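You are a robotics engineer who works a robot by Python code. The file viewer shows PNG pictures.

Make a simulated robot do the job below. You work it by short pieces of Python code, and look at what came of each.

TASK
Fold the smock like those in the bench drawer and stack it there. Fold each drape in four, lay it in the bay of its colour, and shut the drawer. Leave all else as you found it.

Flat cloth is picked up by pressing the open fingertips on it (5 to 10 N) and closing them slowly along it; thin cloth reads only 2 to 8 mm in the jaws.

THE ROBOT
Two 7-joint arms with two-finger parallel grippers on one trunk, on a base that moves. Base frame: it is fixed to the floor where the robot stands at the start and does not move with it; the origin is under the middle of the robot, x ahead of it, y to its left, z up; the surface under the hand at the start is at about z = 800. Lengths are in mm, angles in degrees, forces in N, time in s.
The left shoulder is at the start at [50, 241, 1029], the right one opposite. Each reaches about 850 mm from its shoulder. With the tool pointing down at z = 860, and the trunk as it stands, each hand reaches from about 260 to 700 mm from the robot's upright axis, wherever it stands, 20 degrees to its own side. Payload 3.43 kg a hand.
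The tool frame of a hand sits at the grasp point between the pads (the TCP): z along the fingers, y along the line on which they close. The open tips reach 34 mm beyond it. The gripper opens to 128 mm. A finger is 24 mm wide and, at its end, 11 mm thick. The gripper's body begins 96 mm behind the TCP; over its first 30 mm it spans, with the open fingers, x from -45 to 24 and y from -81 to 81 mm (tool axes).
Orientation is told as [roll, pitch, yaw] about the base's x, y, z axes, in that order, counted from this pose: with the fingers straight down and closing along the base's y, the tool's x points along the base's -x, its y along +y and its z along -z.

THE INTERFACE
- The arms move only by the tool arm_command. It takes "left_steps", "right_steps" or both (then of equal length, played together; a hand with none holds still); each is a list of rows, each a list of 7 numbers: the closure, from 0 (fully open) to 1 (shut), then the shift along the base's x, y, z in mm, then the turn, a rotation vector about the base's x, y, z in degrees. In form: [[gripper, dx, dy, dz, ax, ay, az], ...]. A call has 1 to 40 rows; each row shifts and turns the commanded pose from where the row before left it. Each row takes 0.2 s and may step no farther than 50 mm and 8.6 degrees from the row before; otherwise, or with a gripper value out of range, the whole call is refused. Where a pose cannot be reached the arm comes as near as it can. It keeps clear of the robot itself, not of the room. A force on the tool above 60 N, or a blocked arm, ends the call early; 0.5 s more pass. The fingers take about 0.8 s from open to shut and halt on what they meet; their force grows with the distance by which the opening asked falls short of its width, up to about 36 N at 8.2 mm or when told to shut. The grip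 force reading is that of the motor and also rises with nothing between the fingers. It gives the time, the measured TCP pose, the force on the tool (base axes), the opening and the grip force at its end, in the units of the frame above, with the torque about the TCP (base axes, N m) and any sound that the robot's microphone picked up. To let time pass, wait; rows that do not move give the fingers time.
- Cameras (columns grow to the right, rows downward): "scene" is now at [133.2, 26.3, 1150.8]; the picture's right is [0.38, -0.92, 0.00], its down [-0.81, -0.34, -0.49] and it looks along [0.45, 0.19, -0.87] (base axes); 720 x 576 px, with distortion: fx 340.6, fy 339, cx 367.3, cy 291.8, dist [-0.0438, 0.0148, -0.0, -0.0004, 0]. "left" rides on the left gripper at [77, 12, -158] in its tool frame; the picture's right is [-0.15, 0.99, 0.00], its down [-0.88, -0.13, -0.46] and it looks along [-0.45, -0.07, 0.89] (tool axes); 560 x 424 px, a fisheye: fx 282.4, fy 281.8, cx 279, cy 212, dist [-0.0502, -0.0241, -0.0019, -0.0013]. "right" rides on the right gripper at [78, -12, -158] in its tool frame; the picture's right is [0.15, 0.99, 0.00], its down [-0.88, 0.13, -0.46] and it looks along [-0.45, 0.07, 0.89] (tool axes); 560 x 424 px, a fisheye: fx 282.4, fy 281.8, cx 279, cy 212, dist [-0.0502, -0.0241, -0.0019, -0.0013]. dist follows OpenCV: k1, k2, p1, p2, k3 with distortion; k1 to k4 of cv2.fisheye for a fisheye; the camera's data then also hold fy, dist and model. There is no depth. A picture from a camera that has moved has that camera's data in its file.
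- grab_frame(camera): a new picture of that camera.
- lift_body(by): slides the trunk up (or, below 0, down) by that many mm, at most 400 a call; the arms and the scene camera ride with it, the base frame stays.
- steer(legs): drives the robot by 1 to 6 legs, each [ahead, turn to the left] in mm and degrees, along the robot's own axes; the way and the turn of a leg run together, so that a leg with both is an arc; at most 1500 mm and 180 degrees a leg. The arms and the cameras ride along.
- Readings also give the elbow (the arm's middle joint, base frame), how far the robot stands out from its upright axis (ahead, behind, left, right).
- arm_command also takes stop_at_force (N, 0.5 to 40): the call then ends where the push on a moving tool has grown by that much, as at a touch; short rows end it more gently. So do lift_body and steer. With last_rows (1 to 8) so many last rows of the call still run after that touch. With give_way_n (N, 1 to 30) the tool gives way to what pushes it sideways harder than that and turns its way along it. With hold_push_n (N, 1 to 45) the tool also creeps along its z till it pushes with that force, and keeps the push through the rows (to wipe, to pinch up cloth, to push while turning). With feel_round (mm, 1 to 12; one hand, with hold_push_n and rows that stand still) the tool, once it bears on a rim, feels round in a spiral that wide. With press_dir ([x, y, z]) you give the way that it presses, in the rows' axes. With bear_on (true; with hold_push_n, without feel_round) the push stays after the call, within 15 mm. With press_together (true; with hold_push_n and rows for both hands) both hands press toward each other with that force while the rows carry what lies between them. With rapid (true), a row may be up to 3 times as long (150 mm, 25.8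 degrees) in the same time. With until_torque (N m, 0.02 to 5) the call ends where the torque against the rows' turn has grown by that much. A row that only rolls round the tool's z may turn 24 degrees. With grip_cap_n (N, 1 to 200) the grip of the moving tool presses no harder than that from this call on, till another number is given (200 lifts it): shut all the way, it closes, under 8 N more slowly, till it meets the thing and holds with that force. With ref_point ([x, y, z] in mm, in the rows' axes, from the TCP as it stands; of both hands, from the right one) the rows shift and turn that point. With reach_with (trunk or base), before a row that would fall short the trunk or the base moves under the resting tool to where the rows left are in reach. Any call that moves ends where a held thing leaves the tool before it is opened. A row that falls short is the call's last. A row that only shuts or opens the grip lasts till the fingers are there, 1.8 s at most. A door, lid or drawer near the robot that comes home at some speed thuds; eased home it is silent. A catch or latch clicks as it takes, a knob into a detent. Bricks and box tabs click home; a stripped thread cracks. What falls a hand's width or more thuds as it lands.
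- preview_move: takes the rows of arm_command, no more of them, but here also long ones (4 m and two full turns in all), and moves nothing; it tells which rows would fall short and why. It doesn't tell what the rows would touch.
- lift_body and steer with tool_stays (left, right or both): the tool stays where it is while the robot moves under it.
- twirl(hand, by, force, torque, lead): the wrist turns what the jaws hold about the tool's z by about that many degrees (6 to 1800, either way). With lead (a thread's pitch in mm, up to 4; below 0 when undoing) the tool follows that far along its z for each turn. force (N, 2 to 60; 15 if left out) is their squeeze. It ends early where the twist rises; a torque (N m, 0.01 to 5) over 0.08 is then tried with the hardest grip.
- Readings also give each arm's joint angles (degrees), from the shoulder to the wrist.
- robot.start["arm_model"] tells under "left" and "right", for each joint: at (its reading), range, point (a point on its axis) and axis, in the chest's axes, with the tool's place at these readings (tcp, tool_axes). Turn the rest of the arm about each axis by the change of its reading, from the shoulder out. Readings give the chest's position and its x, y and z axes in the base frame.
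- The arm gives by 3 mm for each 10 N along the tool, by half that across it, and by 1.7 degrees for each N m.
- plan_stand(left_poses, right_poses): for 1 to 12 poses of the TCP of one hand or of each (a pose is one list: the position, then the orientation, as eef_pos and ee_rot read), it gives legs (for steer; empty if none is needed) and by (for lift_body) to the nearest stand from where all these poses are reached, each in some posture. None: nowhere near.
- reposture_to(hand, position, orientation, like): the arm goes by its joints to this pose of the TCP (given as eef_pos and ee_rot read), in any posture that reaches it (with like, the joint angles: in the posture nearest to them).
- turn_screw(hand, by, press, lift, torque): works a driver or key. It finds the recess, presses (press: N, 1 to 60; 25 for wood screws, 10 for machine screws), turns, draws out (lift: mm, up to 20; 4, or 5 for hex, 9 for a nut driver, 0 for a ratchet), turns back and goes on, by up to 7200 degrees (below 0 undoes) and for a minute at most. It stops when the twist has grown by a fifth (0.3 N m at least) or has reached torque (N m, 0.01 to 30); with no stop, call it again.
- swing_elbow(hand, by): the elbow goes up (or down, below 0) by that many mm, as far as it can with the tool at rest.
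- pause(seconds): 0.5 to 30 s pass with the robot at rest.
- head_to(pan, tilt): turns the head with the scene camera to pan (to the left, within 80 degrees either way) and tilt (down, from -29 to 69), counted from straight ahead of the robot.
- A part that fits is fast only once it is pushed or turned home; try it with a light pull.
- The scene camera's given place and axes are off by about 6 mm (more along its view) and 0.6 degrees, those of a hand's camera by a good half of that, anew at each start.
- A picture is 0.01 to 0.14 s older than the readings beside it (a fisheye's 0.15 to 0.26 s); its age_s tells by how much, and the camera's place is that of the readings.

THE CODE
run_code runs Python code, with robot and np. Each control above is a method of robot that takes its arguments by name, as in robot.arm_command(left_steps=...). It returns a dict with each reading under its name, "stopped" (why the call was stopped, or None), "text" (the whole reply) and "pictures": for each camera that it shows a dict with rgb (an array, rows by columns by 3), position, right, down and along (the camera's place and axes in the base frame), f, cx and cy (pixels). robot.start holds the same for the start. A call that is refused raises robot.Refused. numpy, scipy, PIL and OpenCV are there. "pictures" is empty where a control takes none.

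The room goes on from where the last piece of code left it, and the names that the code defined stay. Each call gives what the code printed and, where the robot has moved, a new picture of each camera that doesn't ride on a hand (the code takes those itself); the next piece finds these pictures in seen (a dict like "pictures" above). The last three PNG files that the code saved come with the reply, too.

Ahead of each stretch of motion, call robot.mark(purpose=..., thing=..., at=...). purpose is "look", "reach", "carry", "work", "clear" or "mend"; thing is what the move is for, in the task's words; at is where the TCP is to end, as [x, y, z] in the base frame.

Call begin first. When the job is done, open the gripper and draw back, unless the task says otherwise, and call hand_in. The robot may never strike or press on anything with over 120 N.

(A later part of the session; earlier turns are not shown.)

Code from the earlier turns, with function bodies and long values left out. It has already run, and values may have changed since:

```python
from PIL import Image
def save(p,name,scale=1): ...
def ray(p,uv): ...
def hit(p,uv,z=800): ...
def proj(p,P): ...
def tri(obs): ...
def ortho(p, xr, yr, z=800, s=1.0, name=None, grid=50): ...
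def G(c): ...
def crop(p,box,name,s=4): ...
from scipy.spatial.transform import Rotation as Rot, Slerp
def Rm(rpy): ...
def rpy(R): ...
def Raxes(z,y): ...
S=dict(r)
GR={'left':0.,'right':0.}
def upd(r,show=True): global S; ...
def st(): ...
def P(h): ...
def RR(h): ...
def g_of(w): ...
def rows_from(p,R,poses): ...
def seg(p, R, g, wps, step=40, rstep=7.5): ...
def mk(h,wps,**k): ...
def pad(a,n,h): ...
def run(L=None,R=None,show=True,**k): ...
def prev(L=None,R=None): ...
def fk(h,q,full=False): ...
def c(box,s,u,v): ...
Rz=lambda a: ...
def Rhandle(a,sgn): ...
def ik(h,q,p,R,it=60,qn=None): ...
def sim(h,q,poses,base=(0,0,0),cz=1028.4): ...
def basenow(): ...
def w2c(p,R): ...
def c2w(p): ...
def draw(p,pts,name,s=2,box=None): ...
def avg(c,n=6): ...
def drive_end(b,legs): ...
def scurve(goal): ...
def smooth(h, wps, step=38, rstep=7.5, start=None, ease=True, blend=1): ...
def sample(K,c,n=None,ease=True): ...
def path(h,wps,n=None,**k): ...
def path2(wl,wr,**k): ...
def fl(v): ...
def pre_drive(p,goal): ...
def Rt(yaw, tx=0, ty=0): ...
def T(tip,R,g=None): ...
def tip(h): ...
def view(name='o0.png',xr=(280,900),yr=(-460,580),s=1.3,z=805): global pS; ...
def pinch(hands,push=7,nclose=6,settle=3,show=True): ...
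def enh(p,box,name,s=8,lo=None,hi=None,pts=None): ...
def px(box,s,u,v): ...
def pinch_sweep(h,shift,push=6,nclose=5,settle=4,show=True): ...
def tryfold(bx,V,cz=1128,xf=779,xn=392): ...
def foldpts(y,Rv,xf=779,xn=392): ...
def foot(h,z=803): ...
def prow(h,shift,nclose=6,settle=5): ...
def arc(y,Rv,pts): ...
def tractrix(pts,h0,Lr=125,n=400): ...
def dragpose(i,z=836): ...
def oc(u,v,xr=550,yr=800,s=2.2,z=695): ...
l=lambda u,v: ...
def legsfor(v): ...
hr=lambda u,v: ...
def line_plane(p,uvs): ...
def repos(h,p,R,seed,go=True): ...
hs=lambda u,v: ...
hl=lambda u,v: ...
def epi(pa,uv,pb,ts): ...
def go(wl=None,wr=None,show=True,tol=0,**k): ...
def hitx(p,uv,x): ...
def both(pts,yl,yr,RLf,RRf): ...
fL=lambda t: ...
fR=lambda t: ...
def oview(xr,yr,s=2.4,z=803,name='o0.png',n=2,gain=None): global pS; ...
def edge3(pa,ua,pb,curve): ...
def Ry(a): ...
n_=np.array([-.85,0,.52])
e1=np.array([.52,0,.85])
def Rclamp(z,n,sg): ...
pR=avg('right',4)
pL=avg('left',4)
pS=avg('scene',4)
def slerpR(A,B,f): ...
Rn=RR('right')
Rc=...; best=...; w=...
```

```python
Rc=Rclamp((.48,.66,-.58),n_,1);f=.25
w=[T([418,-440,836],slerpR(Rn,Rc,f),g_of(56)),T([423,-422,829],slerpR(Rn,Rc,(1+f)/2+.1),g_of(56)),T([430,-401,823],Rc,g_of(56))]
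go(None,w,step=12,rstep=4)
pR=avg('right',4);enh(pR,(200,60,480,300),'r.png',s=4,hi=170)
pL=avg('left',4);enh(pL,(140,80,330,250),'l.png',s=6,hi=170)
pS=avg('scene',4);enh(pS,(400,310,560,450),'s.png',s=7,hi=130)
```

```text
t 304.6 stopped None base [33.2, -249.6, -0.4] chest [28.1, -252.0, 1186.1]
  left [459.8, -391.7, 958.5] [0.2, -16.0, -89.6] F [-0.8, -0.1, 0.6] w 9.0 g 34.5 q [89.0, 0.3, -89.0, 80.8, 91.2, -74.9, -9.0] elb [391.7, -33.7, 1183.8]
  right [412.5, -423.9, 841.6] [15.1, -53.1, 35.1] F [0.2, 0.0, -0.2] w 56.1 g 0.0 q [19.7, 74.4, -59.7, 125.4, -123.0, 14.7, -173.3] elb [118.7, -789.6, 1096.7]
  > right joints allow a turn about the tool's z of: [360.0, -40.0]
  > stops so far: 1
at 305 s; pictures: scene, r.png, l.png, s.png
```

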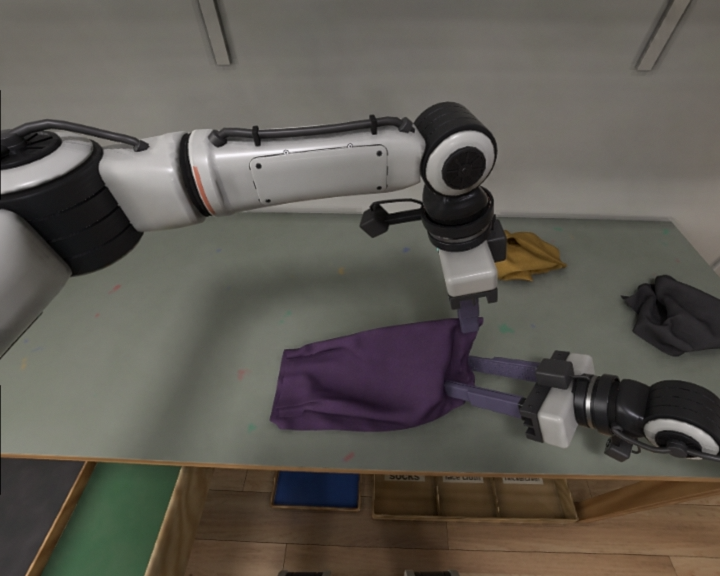

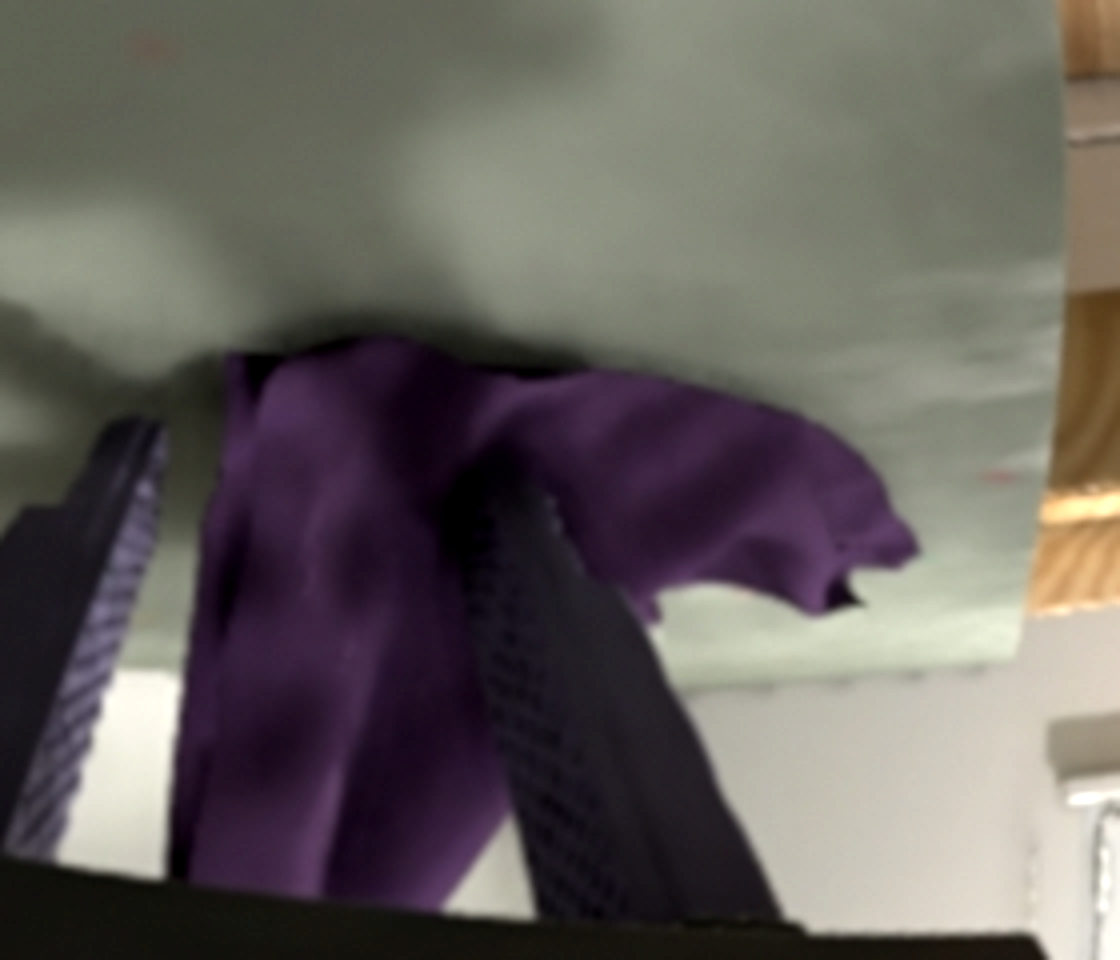

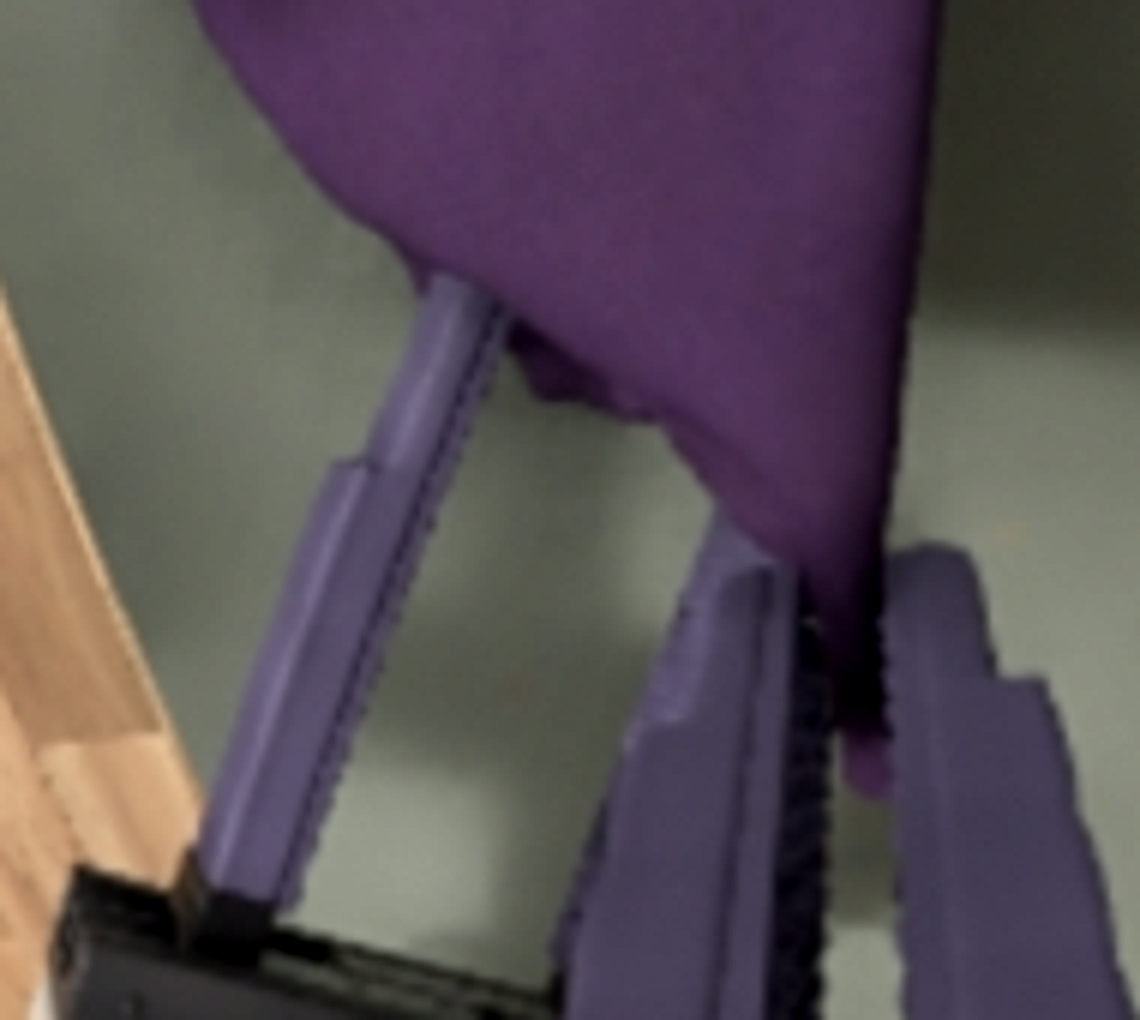

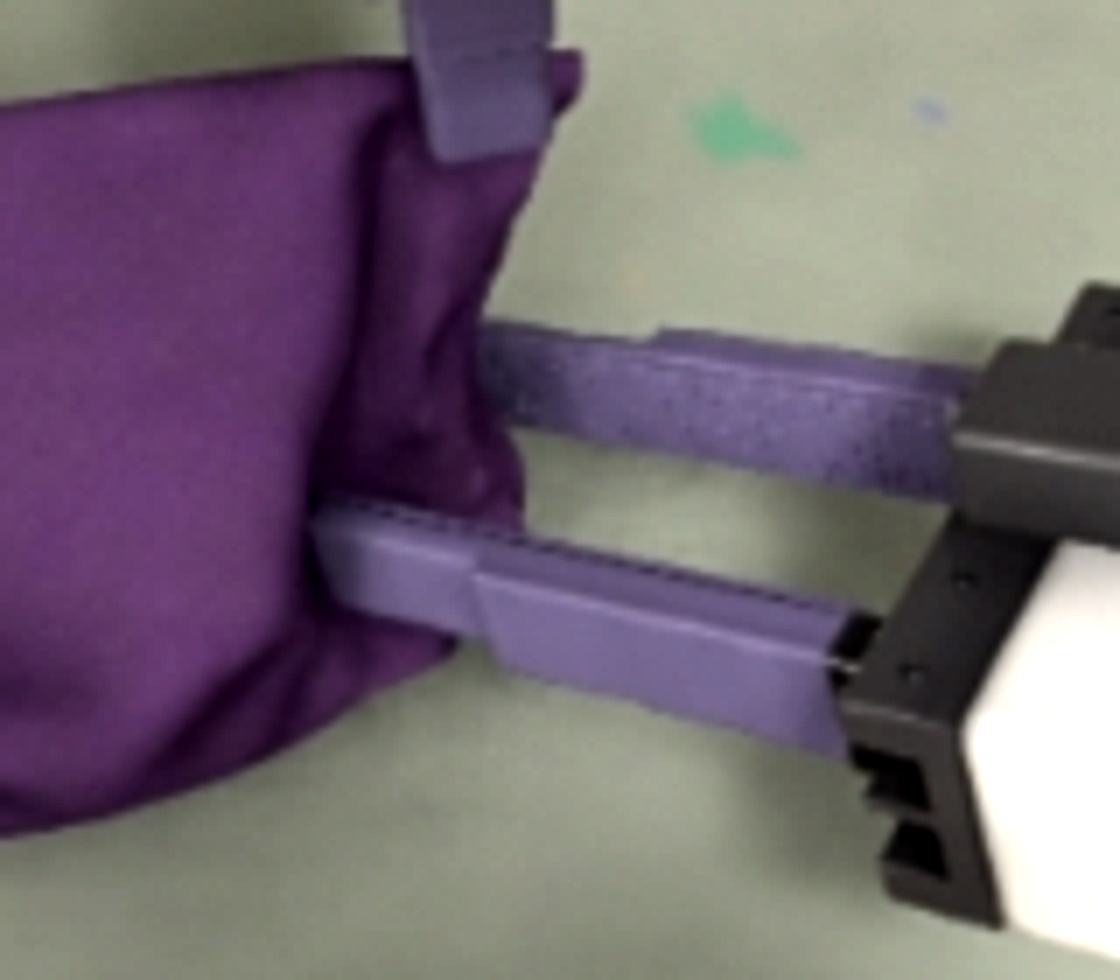

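```python
c=RR('right')[:,1]*8/4
g0=GR['right']
run(R=[[g0+(1-g0)*(i+1)/4,*c,0,0,0] for i in range(4)]+[[1,0,0,0,0,0,0]])
pR=avg('right',4);enh(pR,(200,60,480,300),'r.png',s=4,hi=170)
pL=avg('left',4);enh(pL,(140,80,330,250),'l.png',s=6,hi=170)
pS=avg('scene',4);enh(pS,(260,300,560,450),'s.png',s=4,hi=130)
print(tip('right'),tip('left'))
for u in [(260+95/4,300+195/4),(260+45/4,300+490/4),(260+110/4,300+520/4)]: print(hit(pS,u,805))
```

```text
t 306.8 stopped None base [33.2, -249.6, -0.4] chest [28.2, -252.0, 1186.4]
  left [459.9, -391.7, 958.4] [0.2, -16.0, -89.6] F [0.3, 0.1, -0.7] w 9.0 g 34.6 q [89.0, 0.3, -89.1, 80.8, 91.2, -74.9, -9.0] elb [391.7, -33.7, 1183.8]
  right [407.6, -416.9, 843.2] [15.2, -53.1, 35.1] F [0.2, -0.1, -0.1] w 6.0 g 25.2 q [21.9, 74.6, -63.2, 126.8, -131.8, 14.4, -164.6] elb [122.7, -788.8, 1101.7]
  > right joints allow a turn about the tool's z of: [360.0, -40.0]
  > stops so far: 1
[ 423.94085057 -394.5196134   823.49987568] [ 460.08410493 -401.07055607  925.71730145]
[[ 486.23635886 -110.33069687  805.        ]]
[[ 357.52373782 -110.2312729   805.        ]]
[[ 346.32905901 -136.41393924  805.        ]]
at 307 s; pictures: scene, r.png, l.png, s.png
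```

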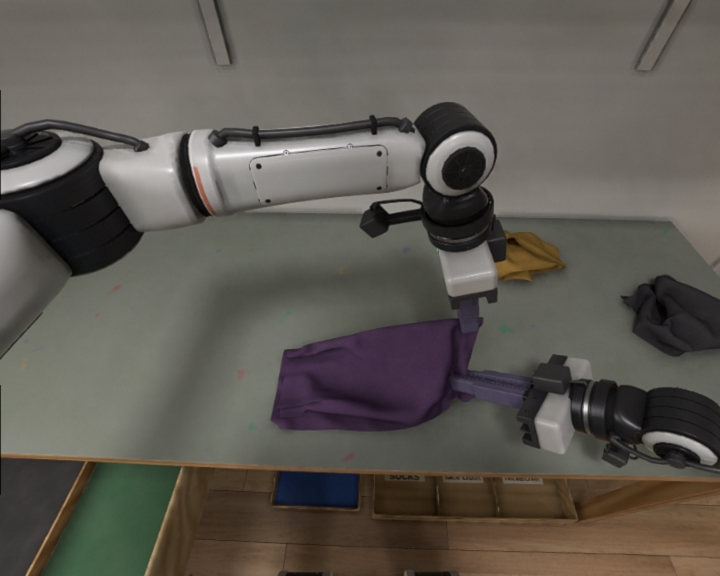

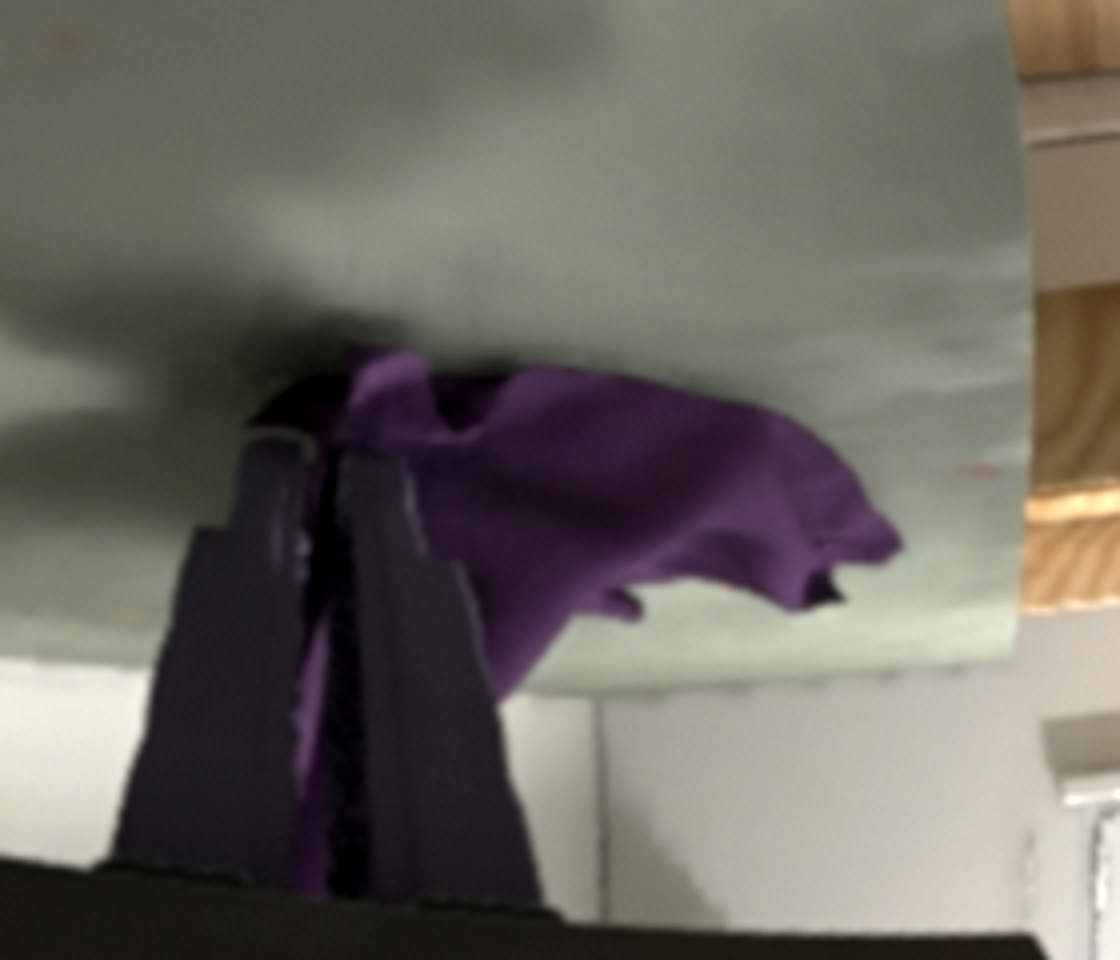

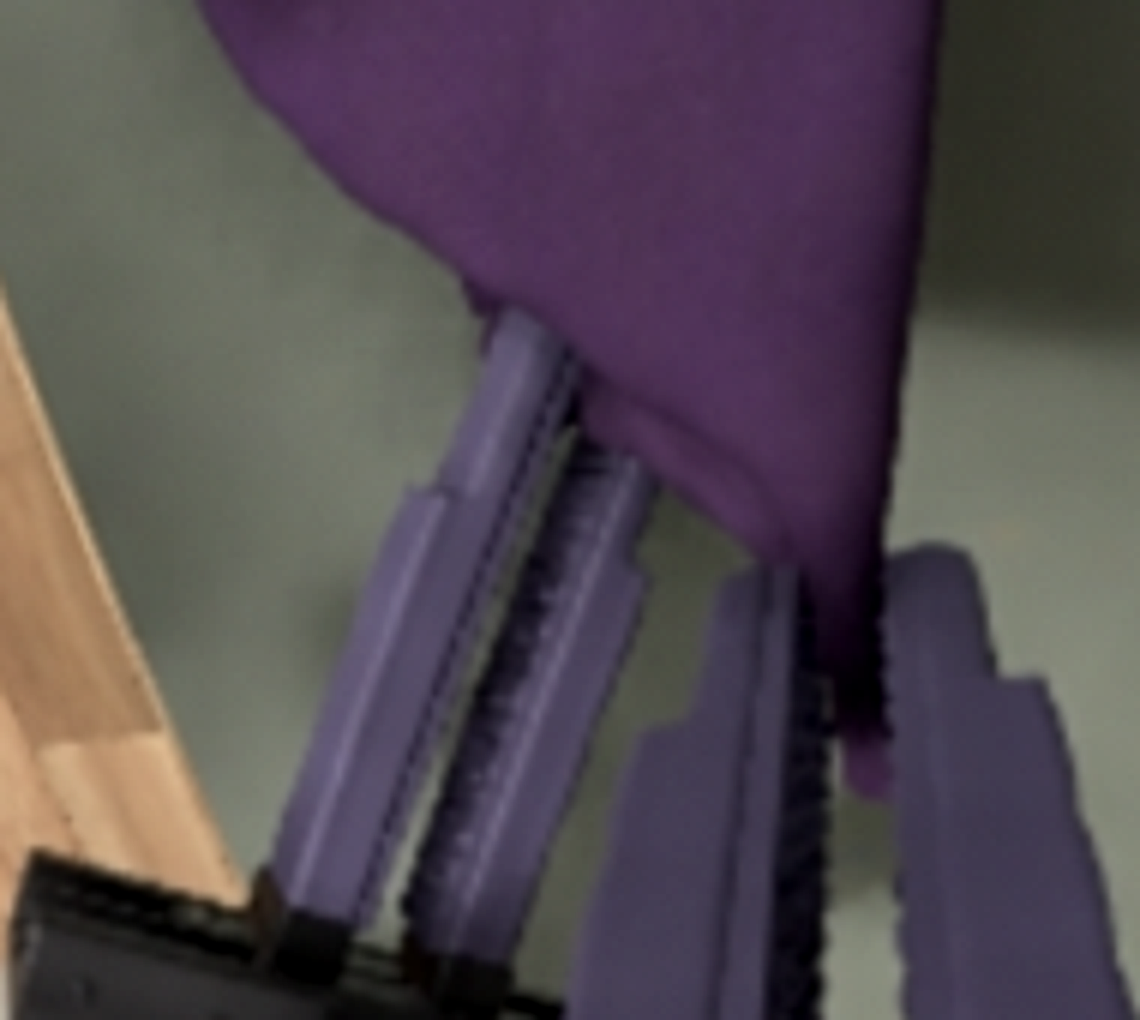

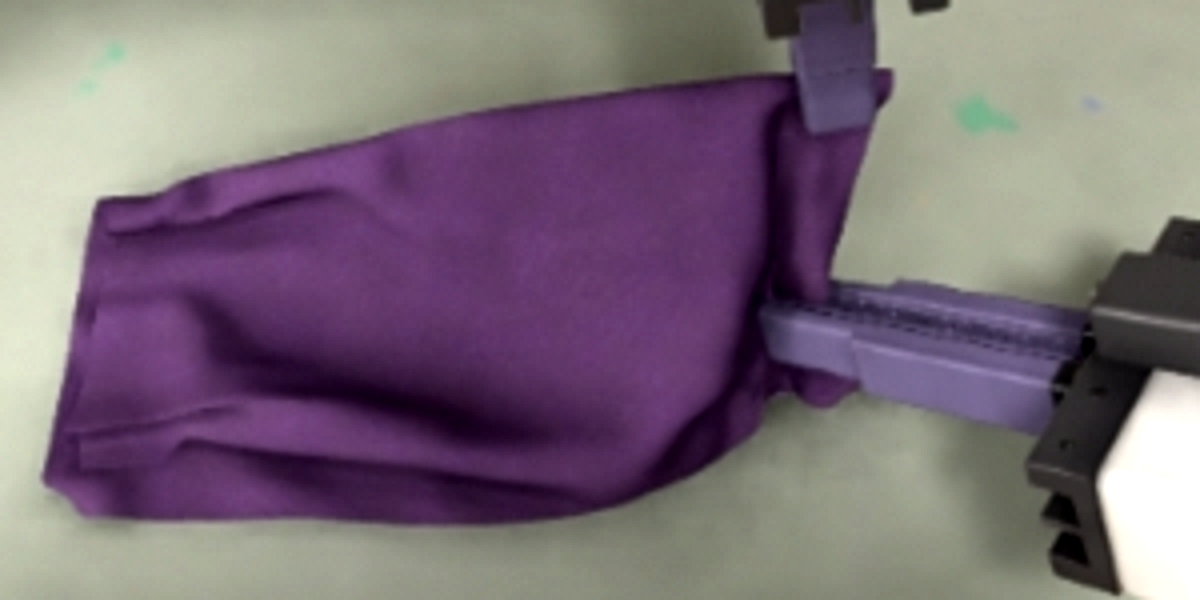

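```python
def fold2(yl=-235,txl=-12,tyl=-12,txr=15,tyr=18):
    wl=[T([478,-362,912],Rt(-90+(yl+90)*.25,txl*.4,-15),1),T([478,-280,930],Rt(-90+(yl+90)*.55,txl*.8,tyl),1),T([478,-200,893],Rt(-90+(yl+90)*.82,txl,tyl),1),T([478,-155,850],Rt(yl,txl,tyl),1),T([478,-130,822],Rt(yl,txl,tyl),1)]
    Rf=Rt(0,txr,tyr);R0_=RR('right')
    wr=[T([378,-362,878],slerpR(R0_,Rf,.5),1),T([372,-285,918],slerpR(R0_,Rf,.85),1),T([372,-208,888],Rf,1),T([372,-165,848],Rf,1),T([372,-140,822],Rf,1)]
    return wl,wr
for a in [dict(),dict(yl=-220),dict(yl=-200),dict(yl=-235,txr=22,tyr=12),dict(yl=-220,txl=-18,txr=22,tyr=22)]:
    L,Rr=path2(*fold2(**a),step=22);print(a,end=' ');prev(L,Rr)
```

```text
{} 23 rows: left hand would fall short: row 20, 21, 22, 23 (row 20: joint 7 at its end (1 is at the shoulder); short by 10.0 mm and 4.0 degrees; another posture of the arm reaches the last pose; with reach_with the robot looks for a place from which the rows are in reach)
right hand would fall short: row 5, 6, 7, 9 (row 5: joint 4 at its end (1 is at the shoulder); short by 9.0 mm and 3.0 degrees; another posture of the arm reaches the last pose; with reach_with the robot looks for a place from which the rows are in reach)
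{'yl': -220} 21 rows: right hand would fall short: row 5, 6, 7, 8 (row 5: joint 4 at its end (1 is at the shoulder); short by 16.0 mm and 5.0 degrees; another posture of the arm reaches the last pose; with reach_with the robot looks for a place from which the rows are in reach)
{'yl': -200} 19 rows: right hand would fall short: row 4, 5, 6, 7 (row 4: joint 4 at its end (1 is at the shoulder); short by 6.0 mm and 2.0 degrees; another posture of the arm reaches the last pose; with reach_with the robot looks for a place from which the rows are in reach)
{'yl': -235, 'txr': 22, 'tyr': 12} 23 rows: left hand would fall short: row 20, 21, 22, 23 (row 20: joint 7 at its end (1 is at the shoulder); short by 10.0 mm and 4.0 degrees; another posture of the arm reaches the last pose; with reach_with the robot looks for a place from which the rows are in reach)
right hand would fall short: row 5, 6, 7, 8, 9, 10, 11 (row 5: joint 4 at its end (1 is at the shoulder); short by 17.0 mm and 5.0 degrees; another posture of the arm reaches the last pose; with reach_with the robot looks for a place from which the rows are in reach)
{'yl': -220, 'txl': -18, 'txr': 22, 'tyr': 22} 21 rows: left hand would fall short: row 21 (row 21: joint 7 at its end (1 is at the shoulder); short by 3.0 mm and 0.0 degrees; another posture of the arm reaches the last pose; with reach_with the robot looks for a place from which the rows are in reach)
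right hand would fall short: row 5, 6, 7, 8, 9, 10, 20 (row 5: joint 4 at its end (1 is at the shoulder); short by 16.0 mm and 5.0 degrees; another posture of the arm reaches the last pose; with reach_with the robot looks for a place from which the rows are in reach)
at 307 s; pictures: scene
```

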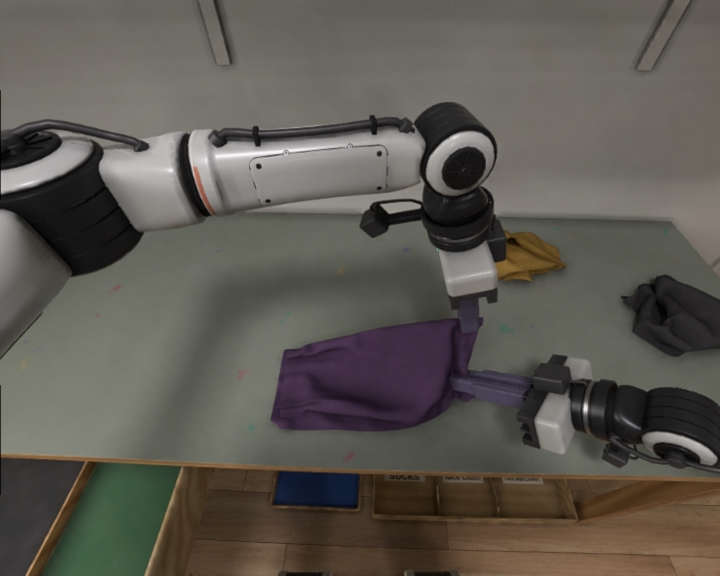

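```python
from scipy.interpolate import PchipInterpolator as PC
from scipy.spatial.transform import Slerp
def sync(wl,wr,step=22,rstep=7.5,ease=True,starts=None):
    W={}
    for h,w in (('left',wl),('right',wr)):
        if w: W[h]=[(P(h),RR(h),GR[h])]+list(w)
    m=len(list(W.values())[0])
    for h in W:
        g=W[h][0][2];o=[]
        for p,R,gg in W[h]:
            g=g if gg is None else gg;o.append((np.array(p,float)+34*R[:,2],R,g))
        W[h]=o
    d=[max(max(np.linalg.norm(W[h][i+1][0]-W[h][i][0])/step,np.linalg.norm((W[h][i+1][0]-34*W[h][i+1][1][:,2])-(W[h][i][0]-34*W[h][i][1][:,2]))/max(step,40),np.degrees(Rot.from_matrix(W[h][i+1][1]@W[h][i][1].T).magnitude())/rstep,.3) for h in W) for i in range(m-1)]
    c=np.r_[0,np.cumsum(d)];n=int(np.ceil(c[-1]))+(2 if ease else 0)
    v=np.ones(n)
    if ease and n>4: v[0]=v[-1]=.35;v[1]=v[-2]=.75
    s=np.minimum(np.cumsum(v)/v.sum()*c[-1],c[-1])
    out={}
    for h in W:
        tp=PC(c,np.array([w[0] for w in W[h]]))(s);Rs=Slerp(c,Rot.from_matrix(np.array([w[1] for w in W[h]])))(s).as_matrix();gs=np.interp(s,c,[w[2] for w in W[h]])
        p0,R0_=P(h),RR(h);rows=[]
        for t_,R,g in zip(tp,Rs,gs):
            p=t_-34*R[:,2];rows.append([float(np.clip(g,0,1))]+fl(p-p0)+fl(Rot.from_matrix(R@R0_.T).as_rotvec(degrees=True)));p0,R0_=p,R
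        out[h]=rows;out[h+'_tips']=tp
    global TIPS;TIPS=out
    return out.get('left'),out.get('right')
def gos(wl=None,wr=None,show=True,**k):
    kk={x:k.pop(x) for x in list(k) if x in('step','rstep','ease')}
    L,Rr=sync(wl,wr,**kk);a={}
    if L:a['left_steps']=L[:40]
    if Rr:a['right_steps']=Rr[:40]
    r=robot.preview_move(**a)
    if 'every row' in r['text']:
        run(L,Rr,show=show,**k);return not S['stopped']
    print('NOT RUN',len(L or Rr),r['text']);return False
def fold2(yl=-220,txl=-12,tyl=-12,txr=8,tyr=18,t1=(5,12,42),t2=(0,6,30)):
    wl=[T([480,-362,912],Rt(-90+(yl+90)*.3,txl*.4,-15),1),T([478,-280,930],Rt(-90+(yl+90)*.58,txl*.8,tyl),1),T([478,-200,893],Rt(-90+(yl+90)*.84,txl,tyl),1),T([478,-155,850],Rt(yl,txl,tyl),1),T([478,-130,822],Rt(yl,txl,tyl),1)]
    Rf=Rt(0,txr,tyr)
    wr=[T([384,-362,876],Rt(*t1),1),T([372,-285,918],Rt(*t2),1),T([372,-208,888],Rf,1),T([372,-165,848],Rf,1),T([372,-140,822],Rf,1)]
    return wl,wr
for a in [dict(),dict(t1=(10,15,45),t2=(0,8,35),txr=10,tyr=22),dict(t1=(5,5,35),t2=(0,0,25),txr=5,tyr=15)]:
    L,Rr=sync(*fold2(**a));print(a,end=' ');prev(L,Rr);print(np.linalg.norm(TIPS['left_tips']-TIPS['right_tips'],axis=1).round())
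```

```text
{} 23 rows: every row is in reach
[106. 102.  99.  99.  99. 101. 102. 103. 104. 105. 106. 107. 107. 107.
 107. 107. 106. 106. 106. 106. 106. 106. 106.]
{'t1': (10, 15, 45), 't2': (0, 8, 35), 'txr': 10, 'tyr': 22} 22 rows: every row is in reach
[106. 101.  98.  99. 100. 102. 103. 103. 105. 106. 107. 107. 107. 107.
 107. 106. 106. 106. 106. 106. 106. 106.]
{'t1': (5, 5, 35), 't2': (0, 0, 25), 'txr': 5, 'tyr': 15} 23 rows: every row is in reach
[106. 103. 100.  99.  99. 101. 102. 103. 103. 104. 105. 106. 107. 107.
 107. 107. 106. 106. 106. 106. 106. 106. 106.]
at 307 s; pictures: scene
```

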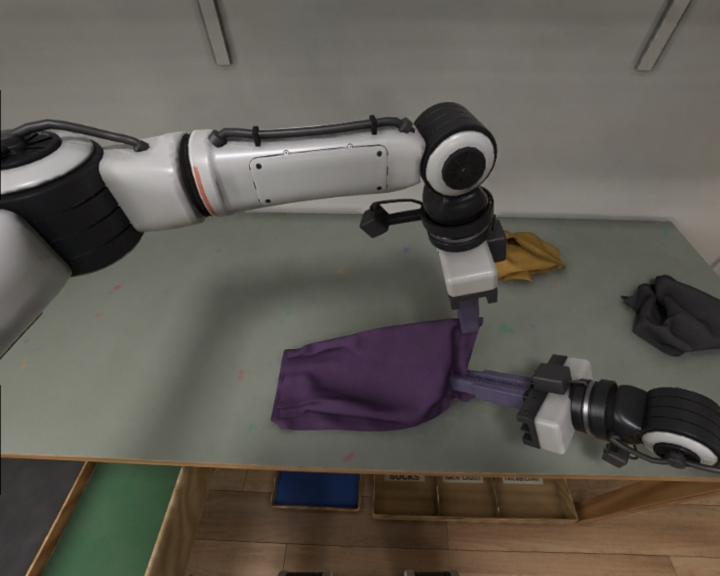

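```python
wl,wr=fold2(t1=(5,10,40),t2=(0,4,28),txr=7,tyr=16)
robot.mark(purpose='work',thing='purple drape',at=fl(wr[-1][0]))
gos(wl,wr,step=22)
pR=avg('right',3);enh(pR,(100,30,520,330),'r.png',s=3,hi=170)
pL=avg('left',3);enh(pL,(60,30,480,330),'l.png',s=3,hi=170)
pS=avg('scene',3);enh(pS,(220,290,460,460),'s.png',s=5,hi=130)
```

```text
t 311.8 stopped None base [33.2, -249.6, -0.4] chest [29.5, -254.1, 1186.6]
  left [481.1, -121.9, 853.6] [17.2, -1.7, 139.6] F [-4.0, -2.2, 0.7] w 3.0 g 13.2 q [73.5, 35.9, -85.6, 88.0, 94.1, -82.6, -169.6] elb [336.1, 151.4, 1114.3]
  right [367.7, -151.5, 853.9] [15.9, -7.0, -0.7] F [4.0, 1.7, -2.2] w 2.1 g 12.0 q [59.4, 6.7, -82.9, 106.5, -126.9, 85.7, -86.0] elb [346.7, -512.8, 1030.1]
  > left joints allow a turn about the tool's z of: [0.0, -340.0]
  > right joints allow a turn about the tool's z of: [290.0, -100.0]
  > stops so far: 1
at 312 s; pictures: scene, r.png, l.png, s.png
```

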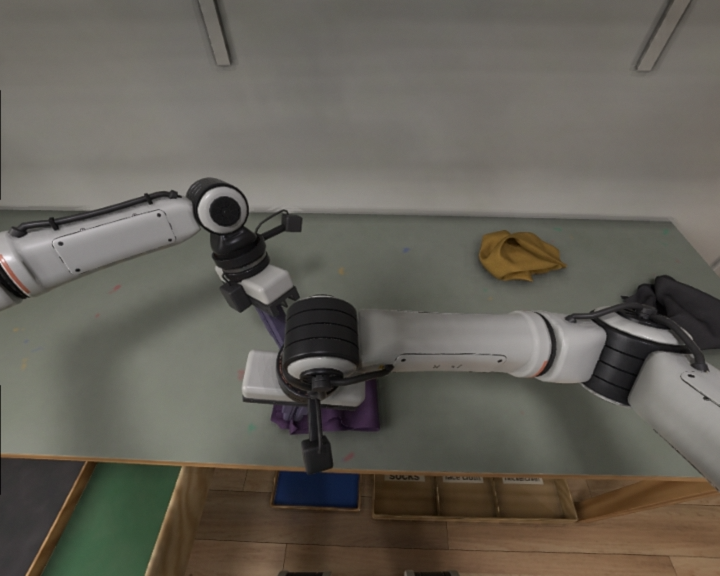

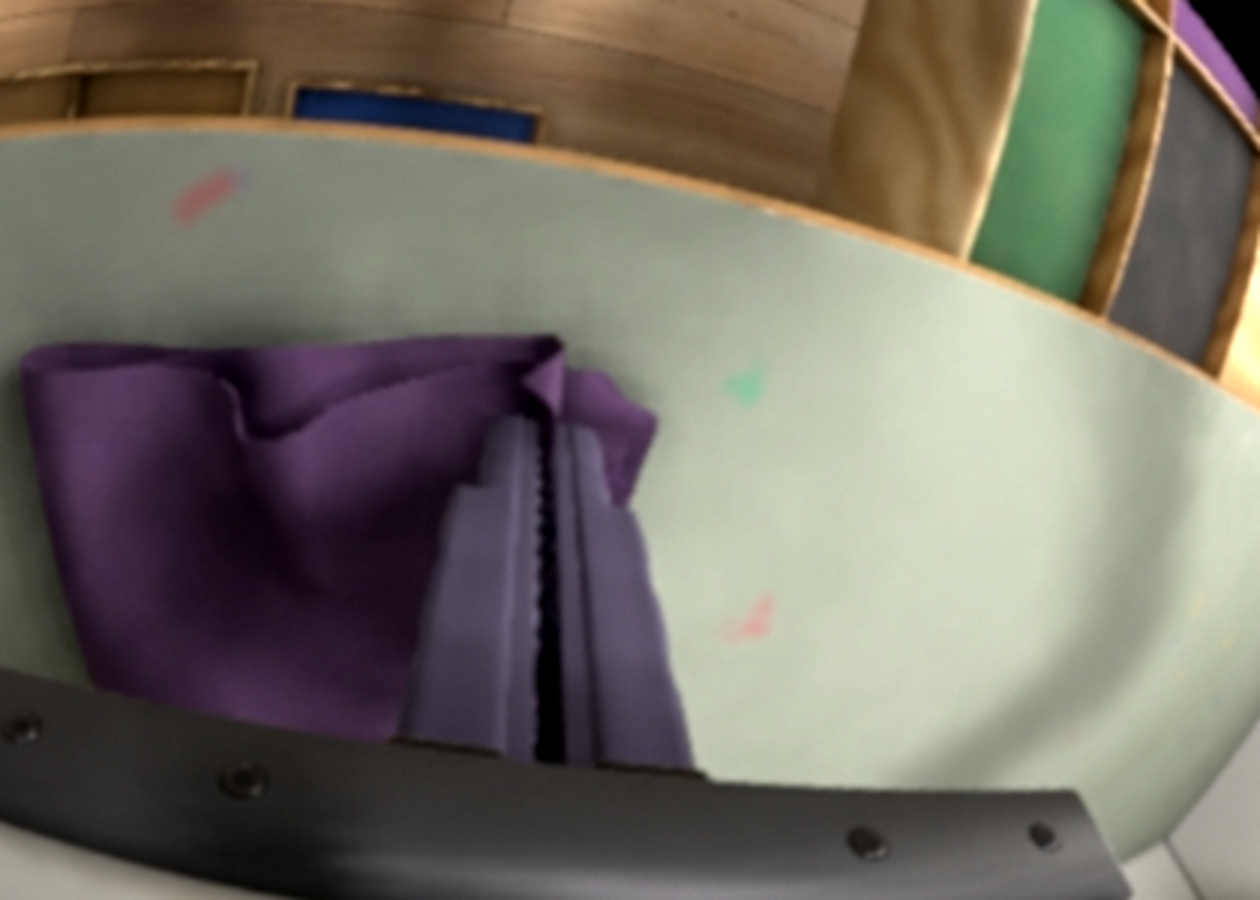

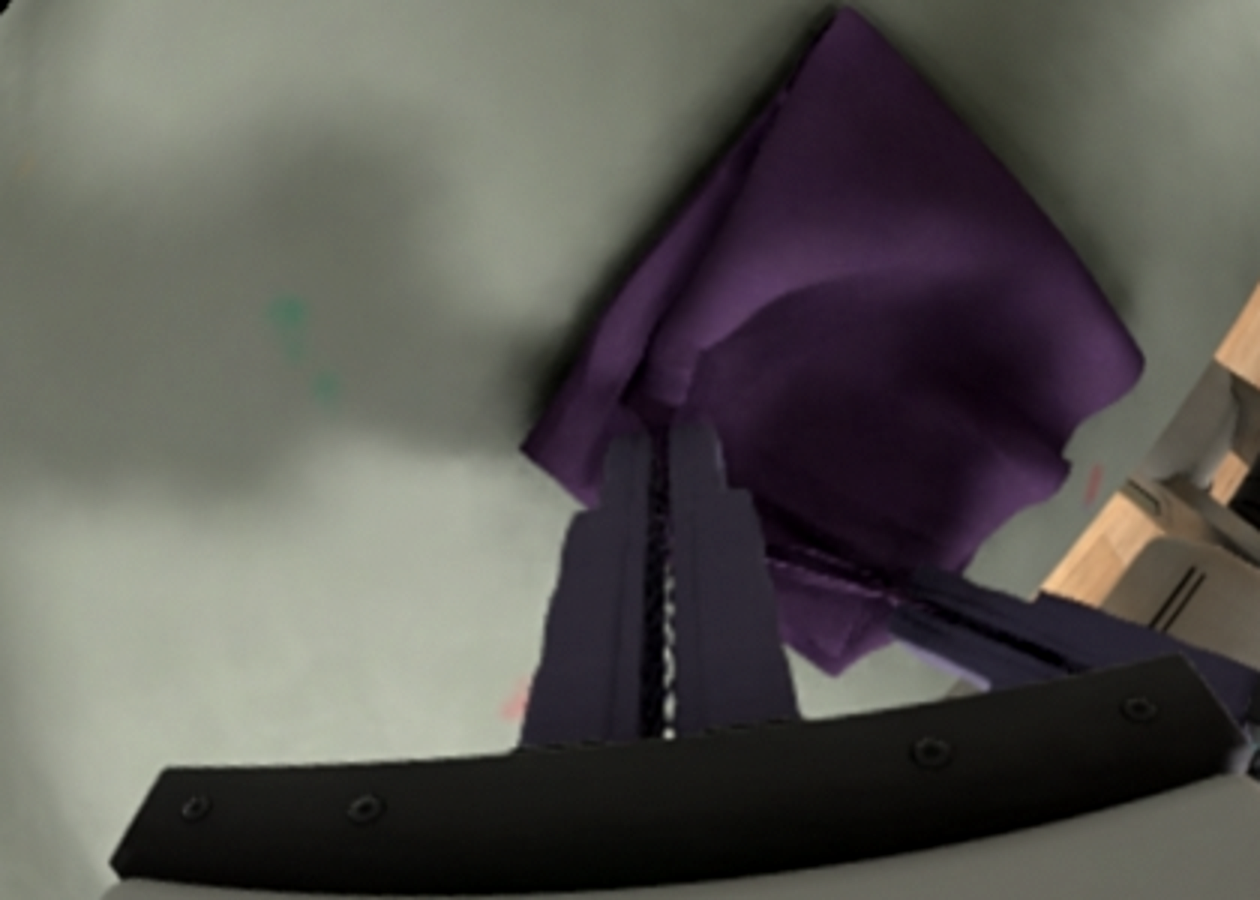

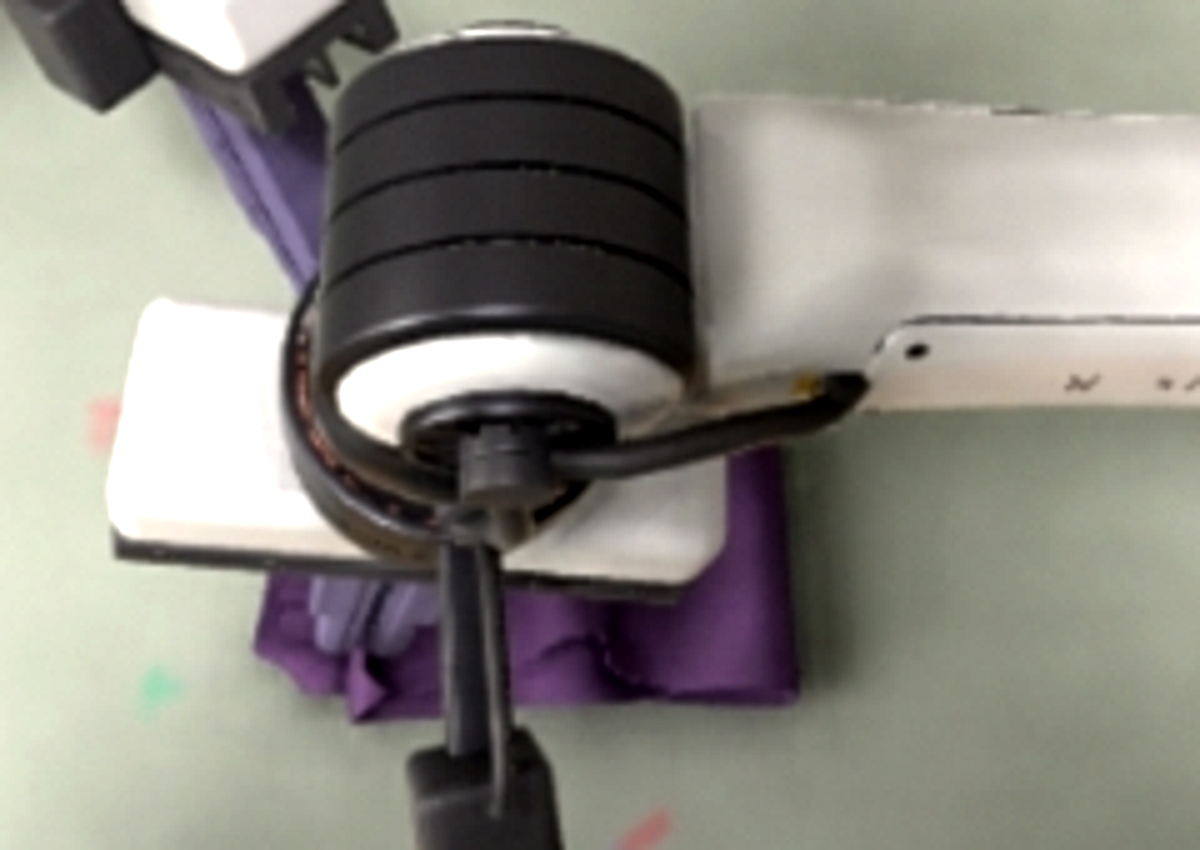

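```python
RL=RR('left');RRr=RR('right')
wl=[T([475,-127,818],RL,1),T([477,-122,818],RL,g_of(16)),T([480,-108,822],RL,g_of(20)),T([482,-92,850],RL,g_of(24)),T([480,-60,905],Rt(-200,-6,-8),g_of(40))]
wr=[T([372,-133,817],RRr,1),T([372,-127,817],RRr,g_of(16)),T([372,-106,818],RRr,g_of(18)),T([368,-100,850],RRr,g_of(24)),T([355,-190,915],Rt(0,4,16),g_of(32))]
robot.mark(purpose='clear',thing='purple drape',at=[400,-480,950])
L,Rr=sync(wl,wr,step=14)
prev(L,Rr)
n1=len(L)
wl.append(T([470,-60,910],Rt(-180,0,0),g_of(44)));wr.append(T([400,-480,915],Rt(0,0,0),g_of(32)))
def sync2(parts):
    pass
L1,R1=sync(wl[:4],wr[:4],step=12,ease=False)
gos(wl[:4],wr[:4],step=12,show=False)
gos(wl[4:],wr[4:],step=40)
pS=avg('scene',3);enh(pS,(220,290,460,460),'s.png',s=5,hi=130)
pL=avg('left',3);enh(pL,(160,30,520,330),'l.png',s=3,hi=170)
im=ortho(pS,(300,530),(-330,-60),812,4,None,grid=50).astype(float)
im=np.clip((im-15)*2.6,0,255).astype(np.uint8);Image.fromarray(im).save('o0.png')
```

```text
15 rows: every row is in reach
NOT RUN 8 left hand would fall short: row 5 (row 5: joint 7 at its end (1 is at the shoulder); short by 3.0 mm and 0.0 degrees; another posture of the arm reaches the last pose; with reach_with the robot looks for a place from which the rows are in reach)
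t 315.0 stopped None base [33.2, -249.6, -0.4] chest [29.6, -254.1, 1186.2]
  left [472.5, -59.7, 944.2] [-0.2, 0.2, 179.9] F [1.1, -0.1, -1.0] w 42.7 g 0.0 q [86.4, 45.5, -86.6, 107.0, 87.6, -91.7, -118.4] elb [313.0, 196.0, 1173.4]
  right [398.7, -479.9, 951.4] [0.2, 0.2, -0.2] F [-0.1, 0.3, -0.3] w 31.4 g 0.1 q [70.6, 55.7, -67.5, 124.0, -95.3, 101.0, -114.5] elb [260.3, -740.0, 1130.1]
  > left joints allow a turn about the tool's z of: [50.0, -290.0]
  > right joints allow a turn about the tool's z of: [280.0, -50.0]
  > stops so far: 1
at 315 s; pictures: scene, s.png, l.png, o0.png
```

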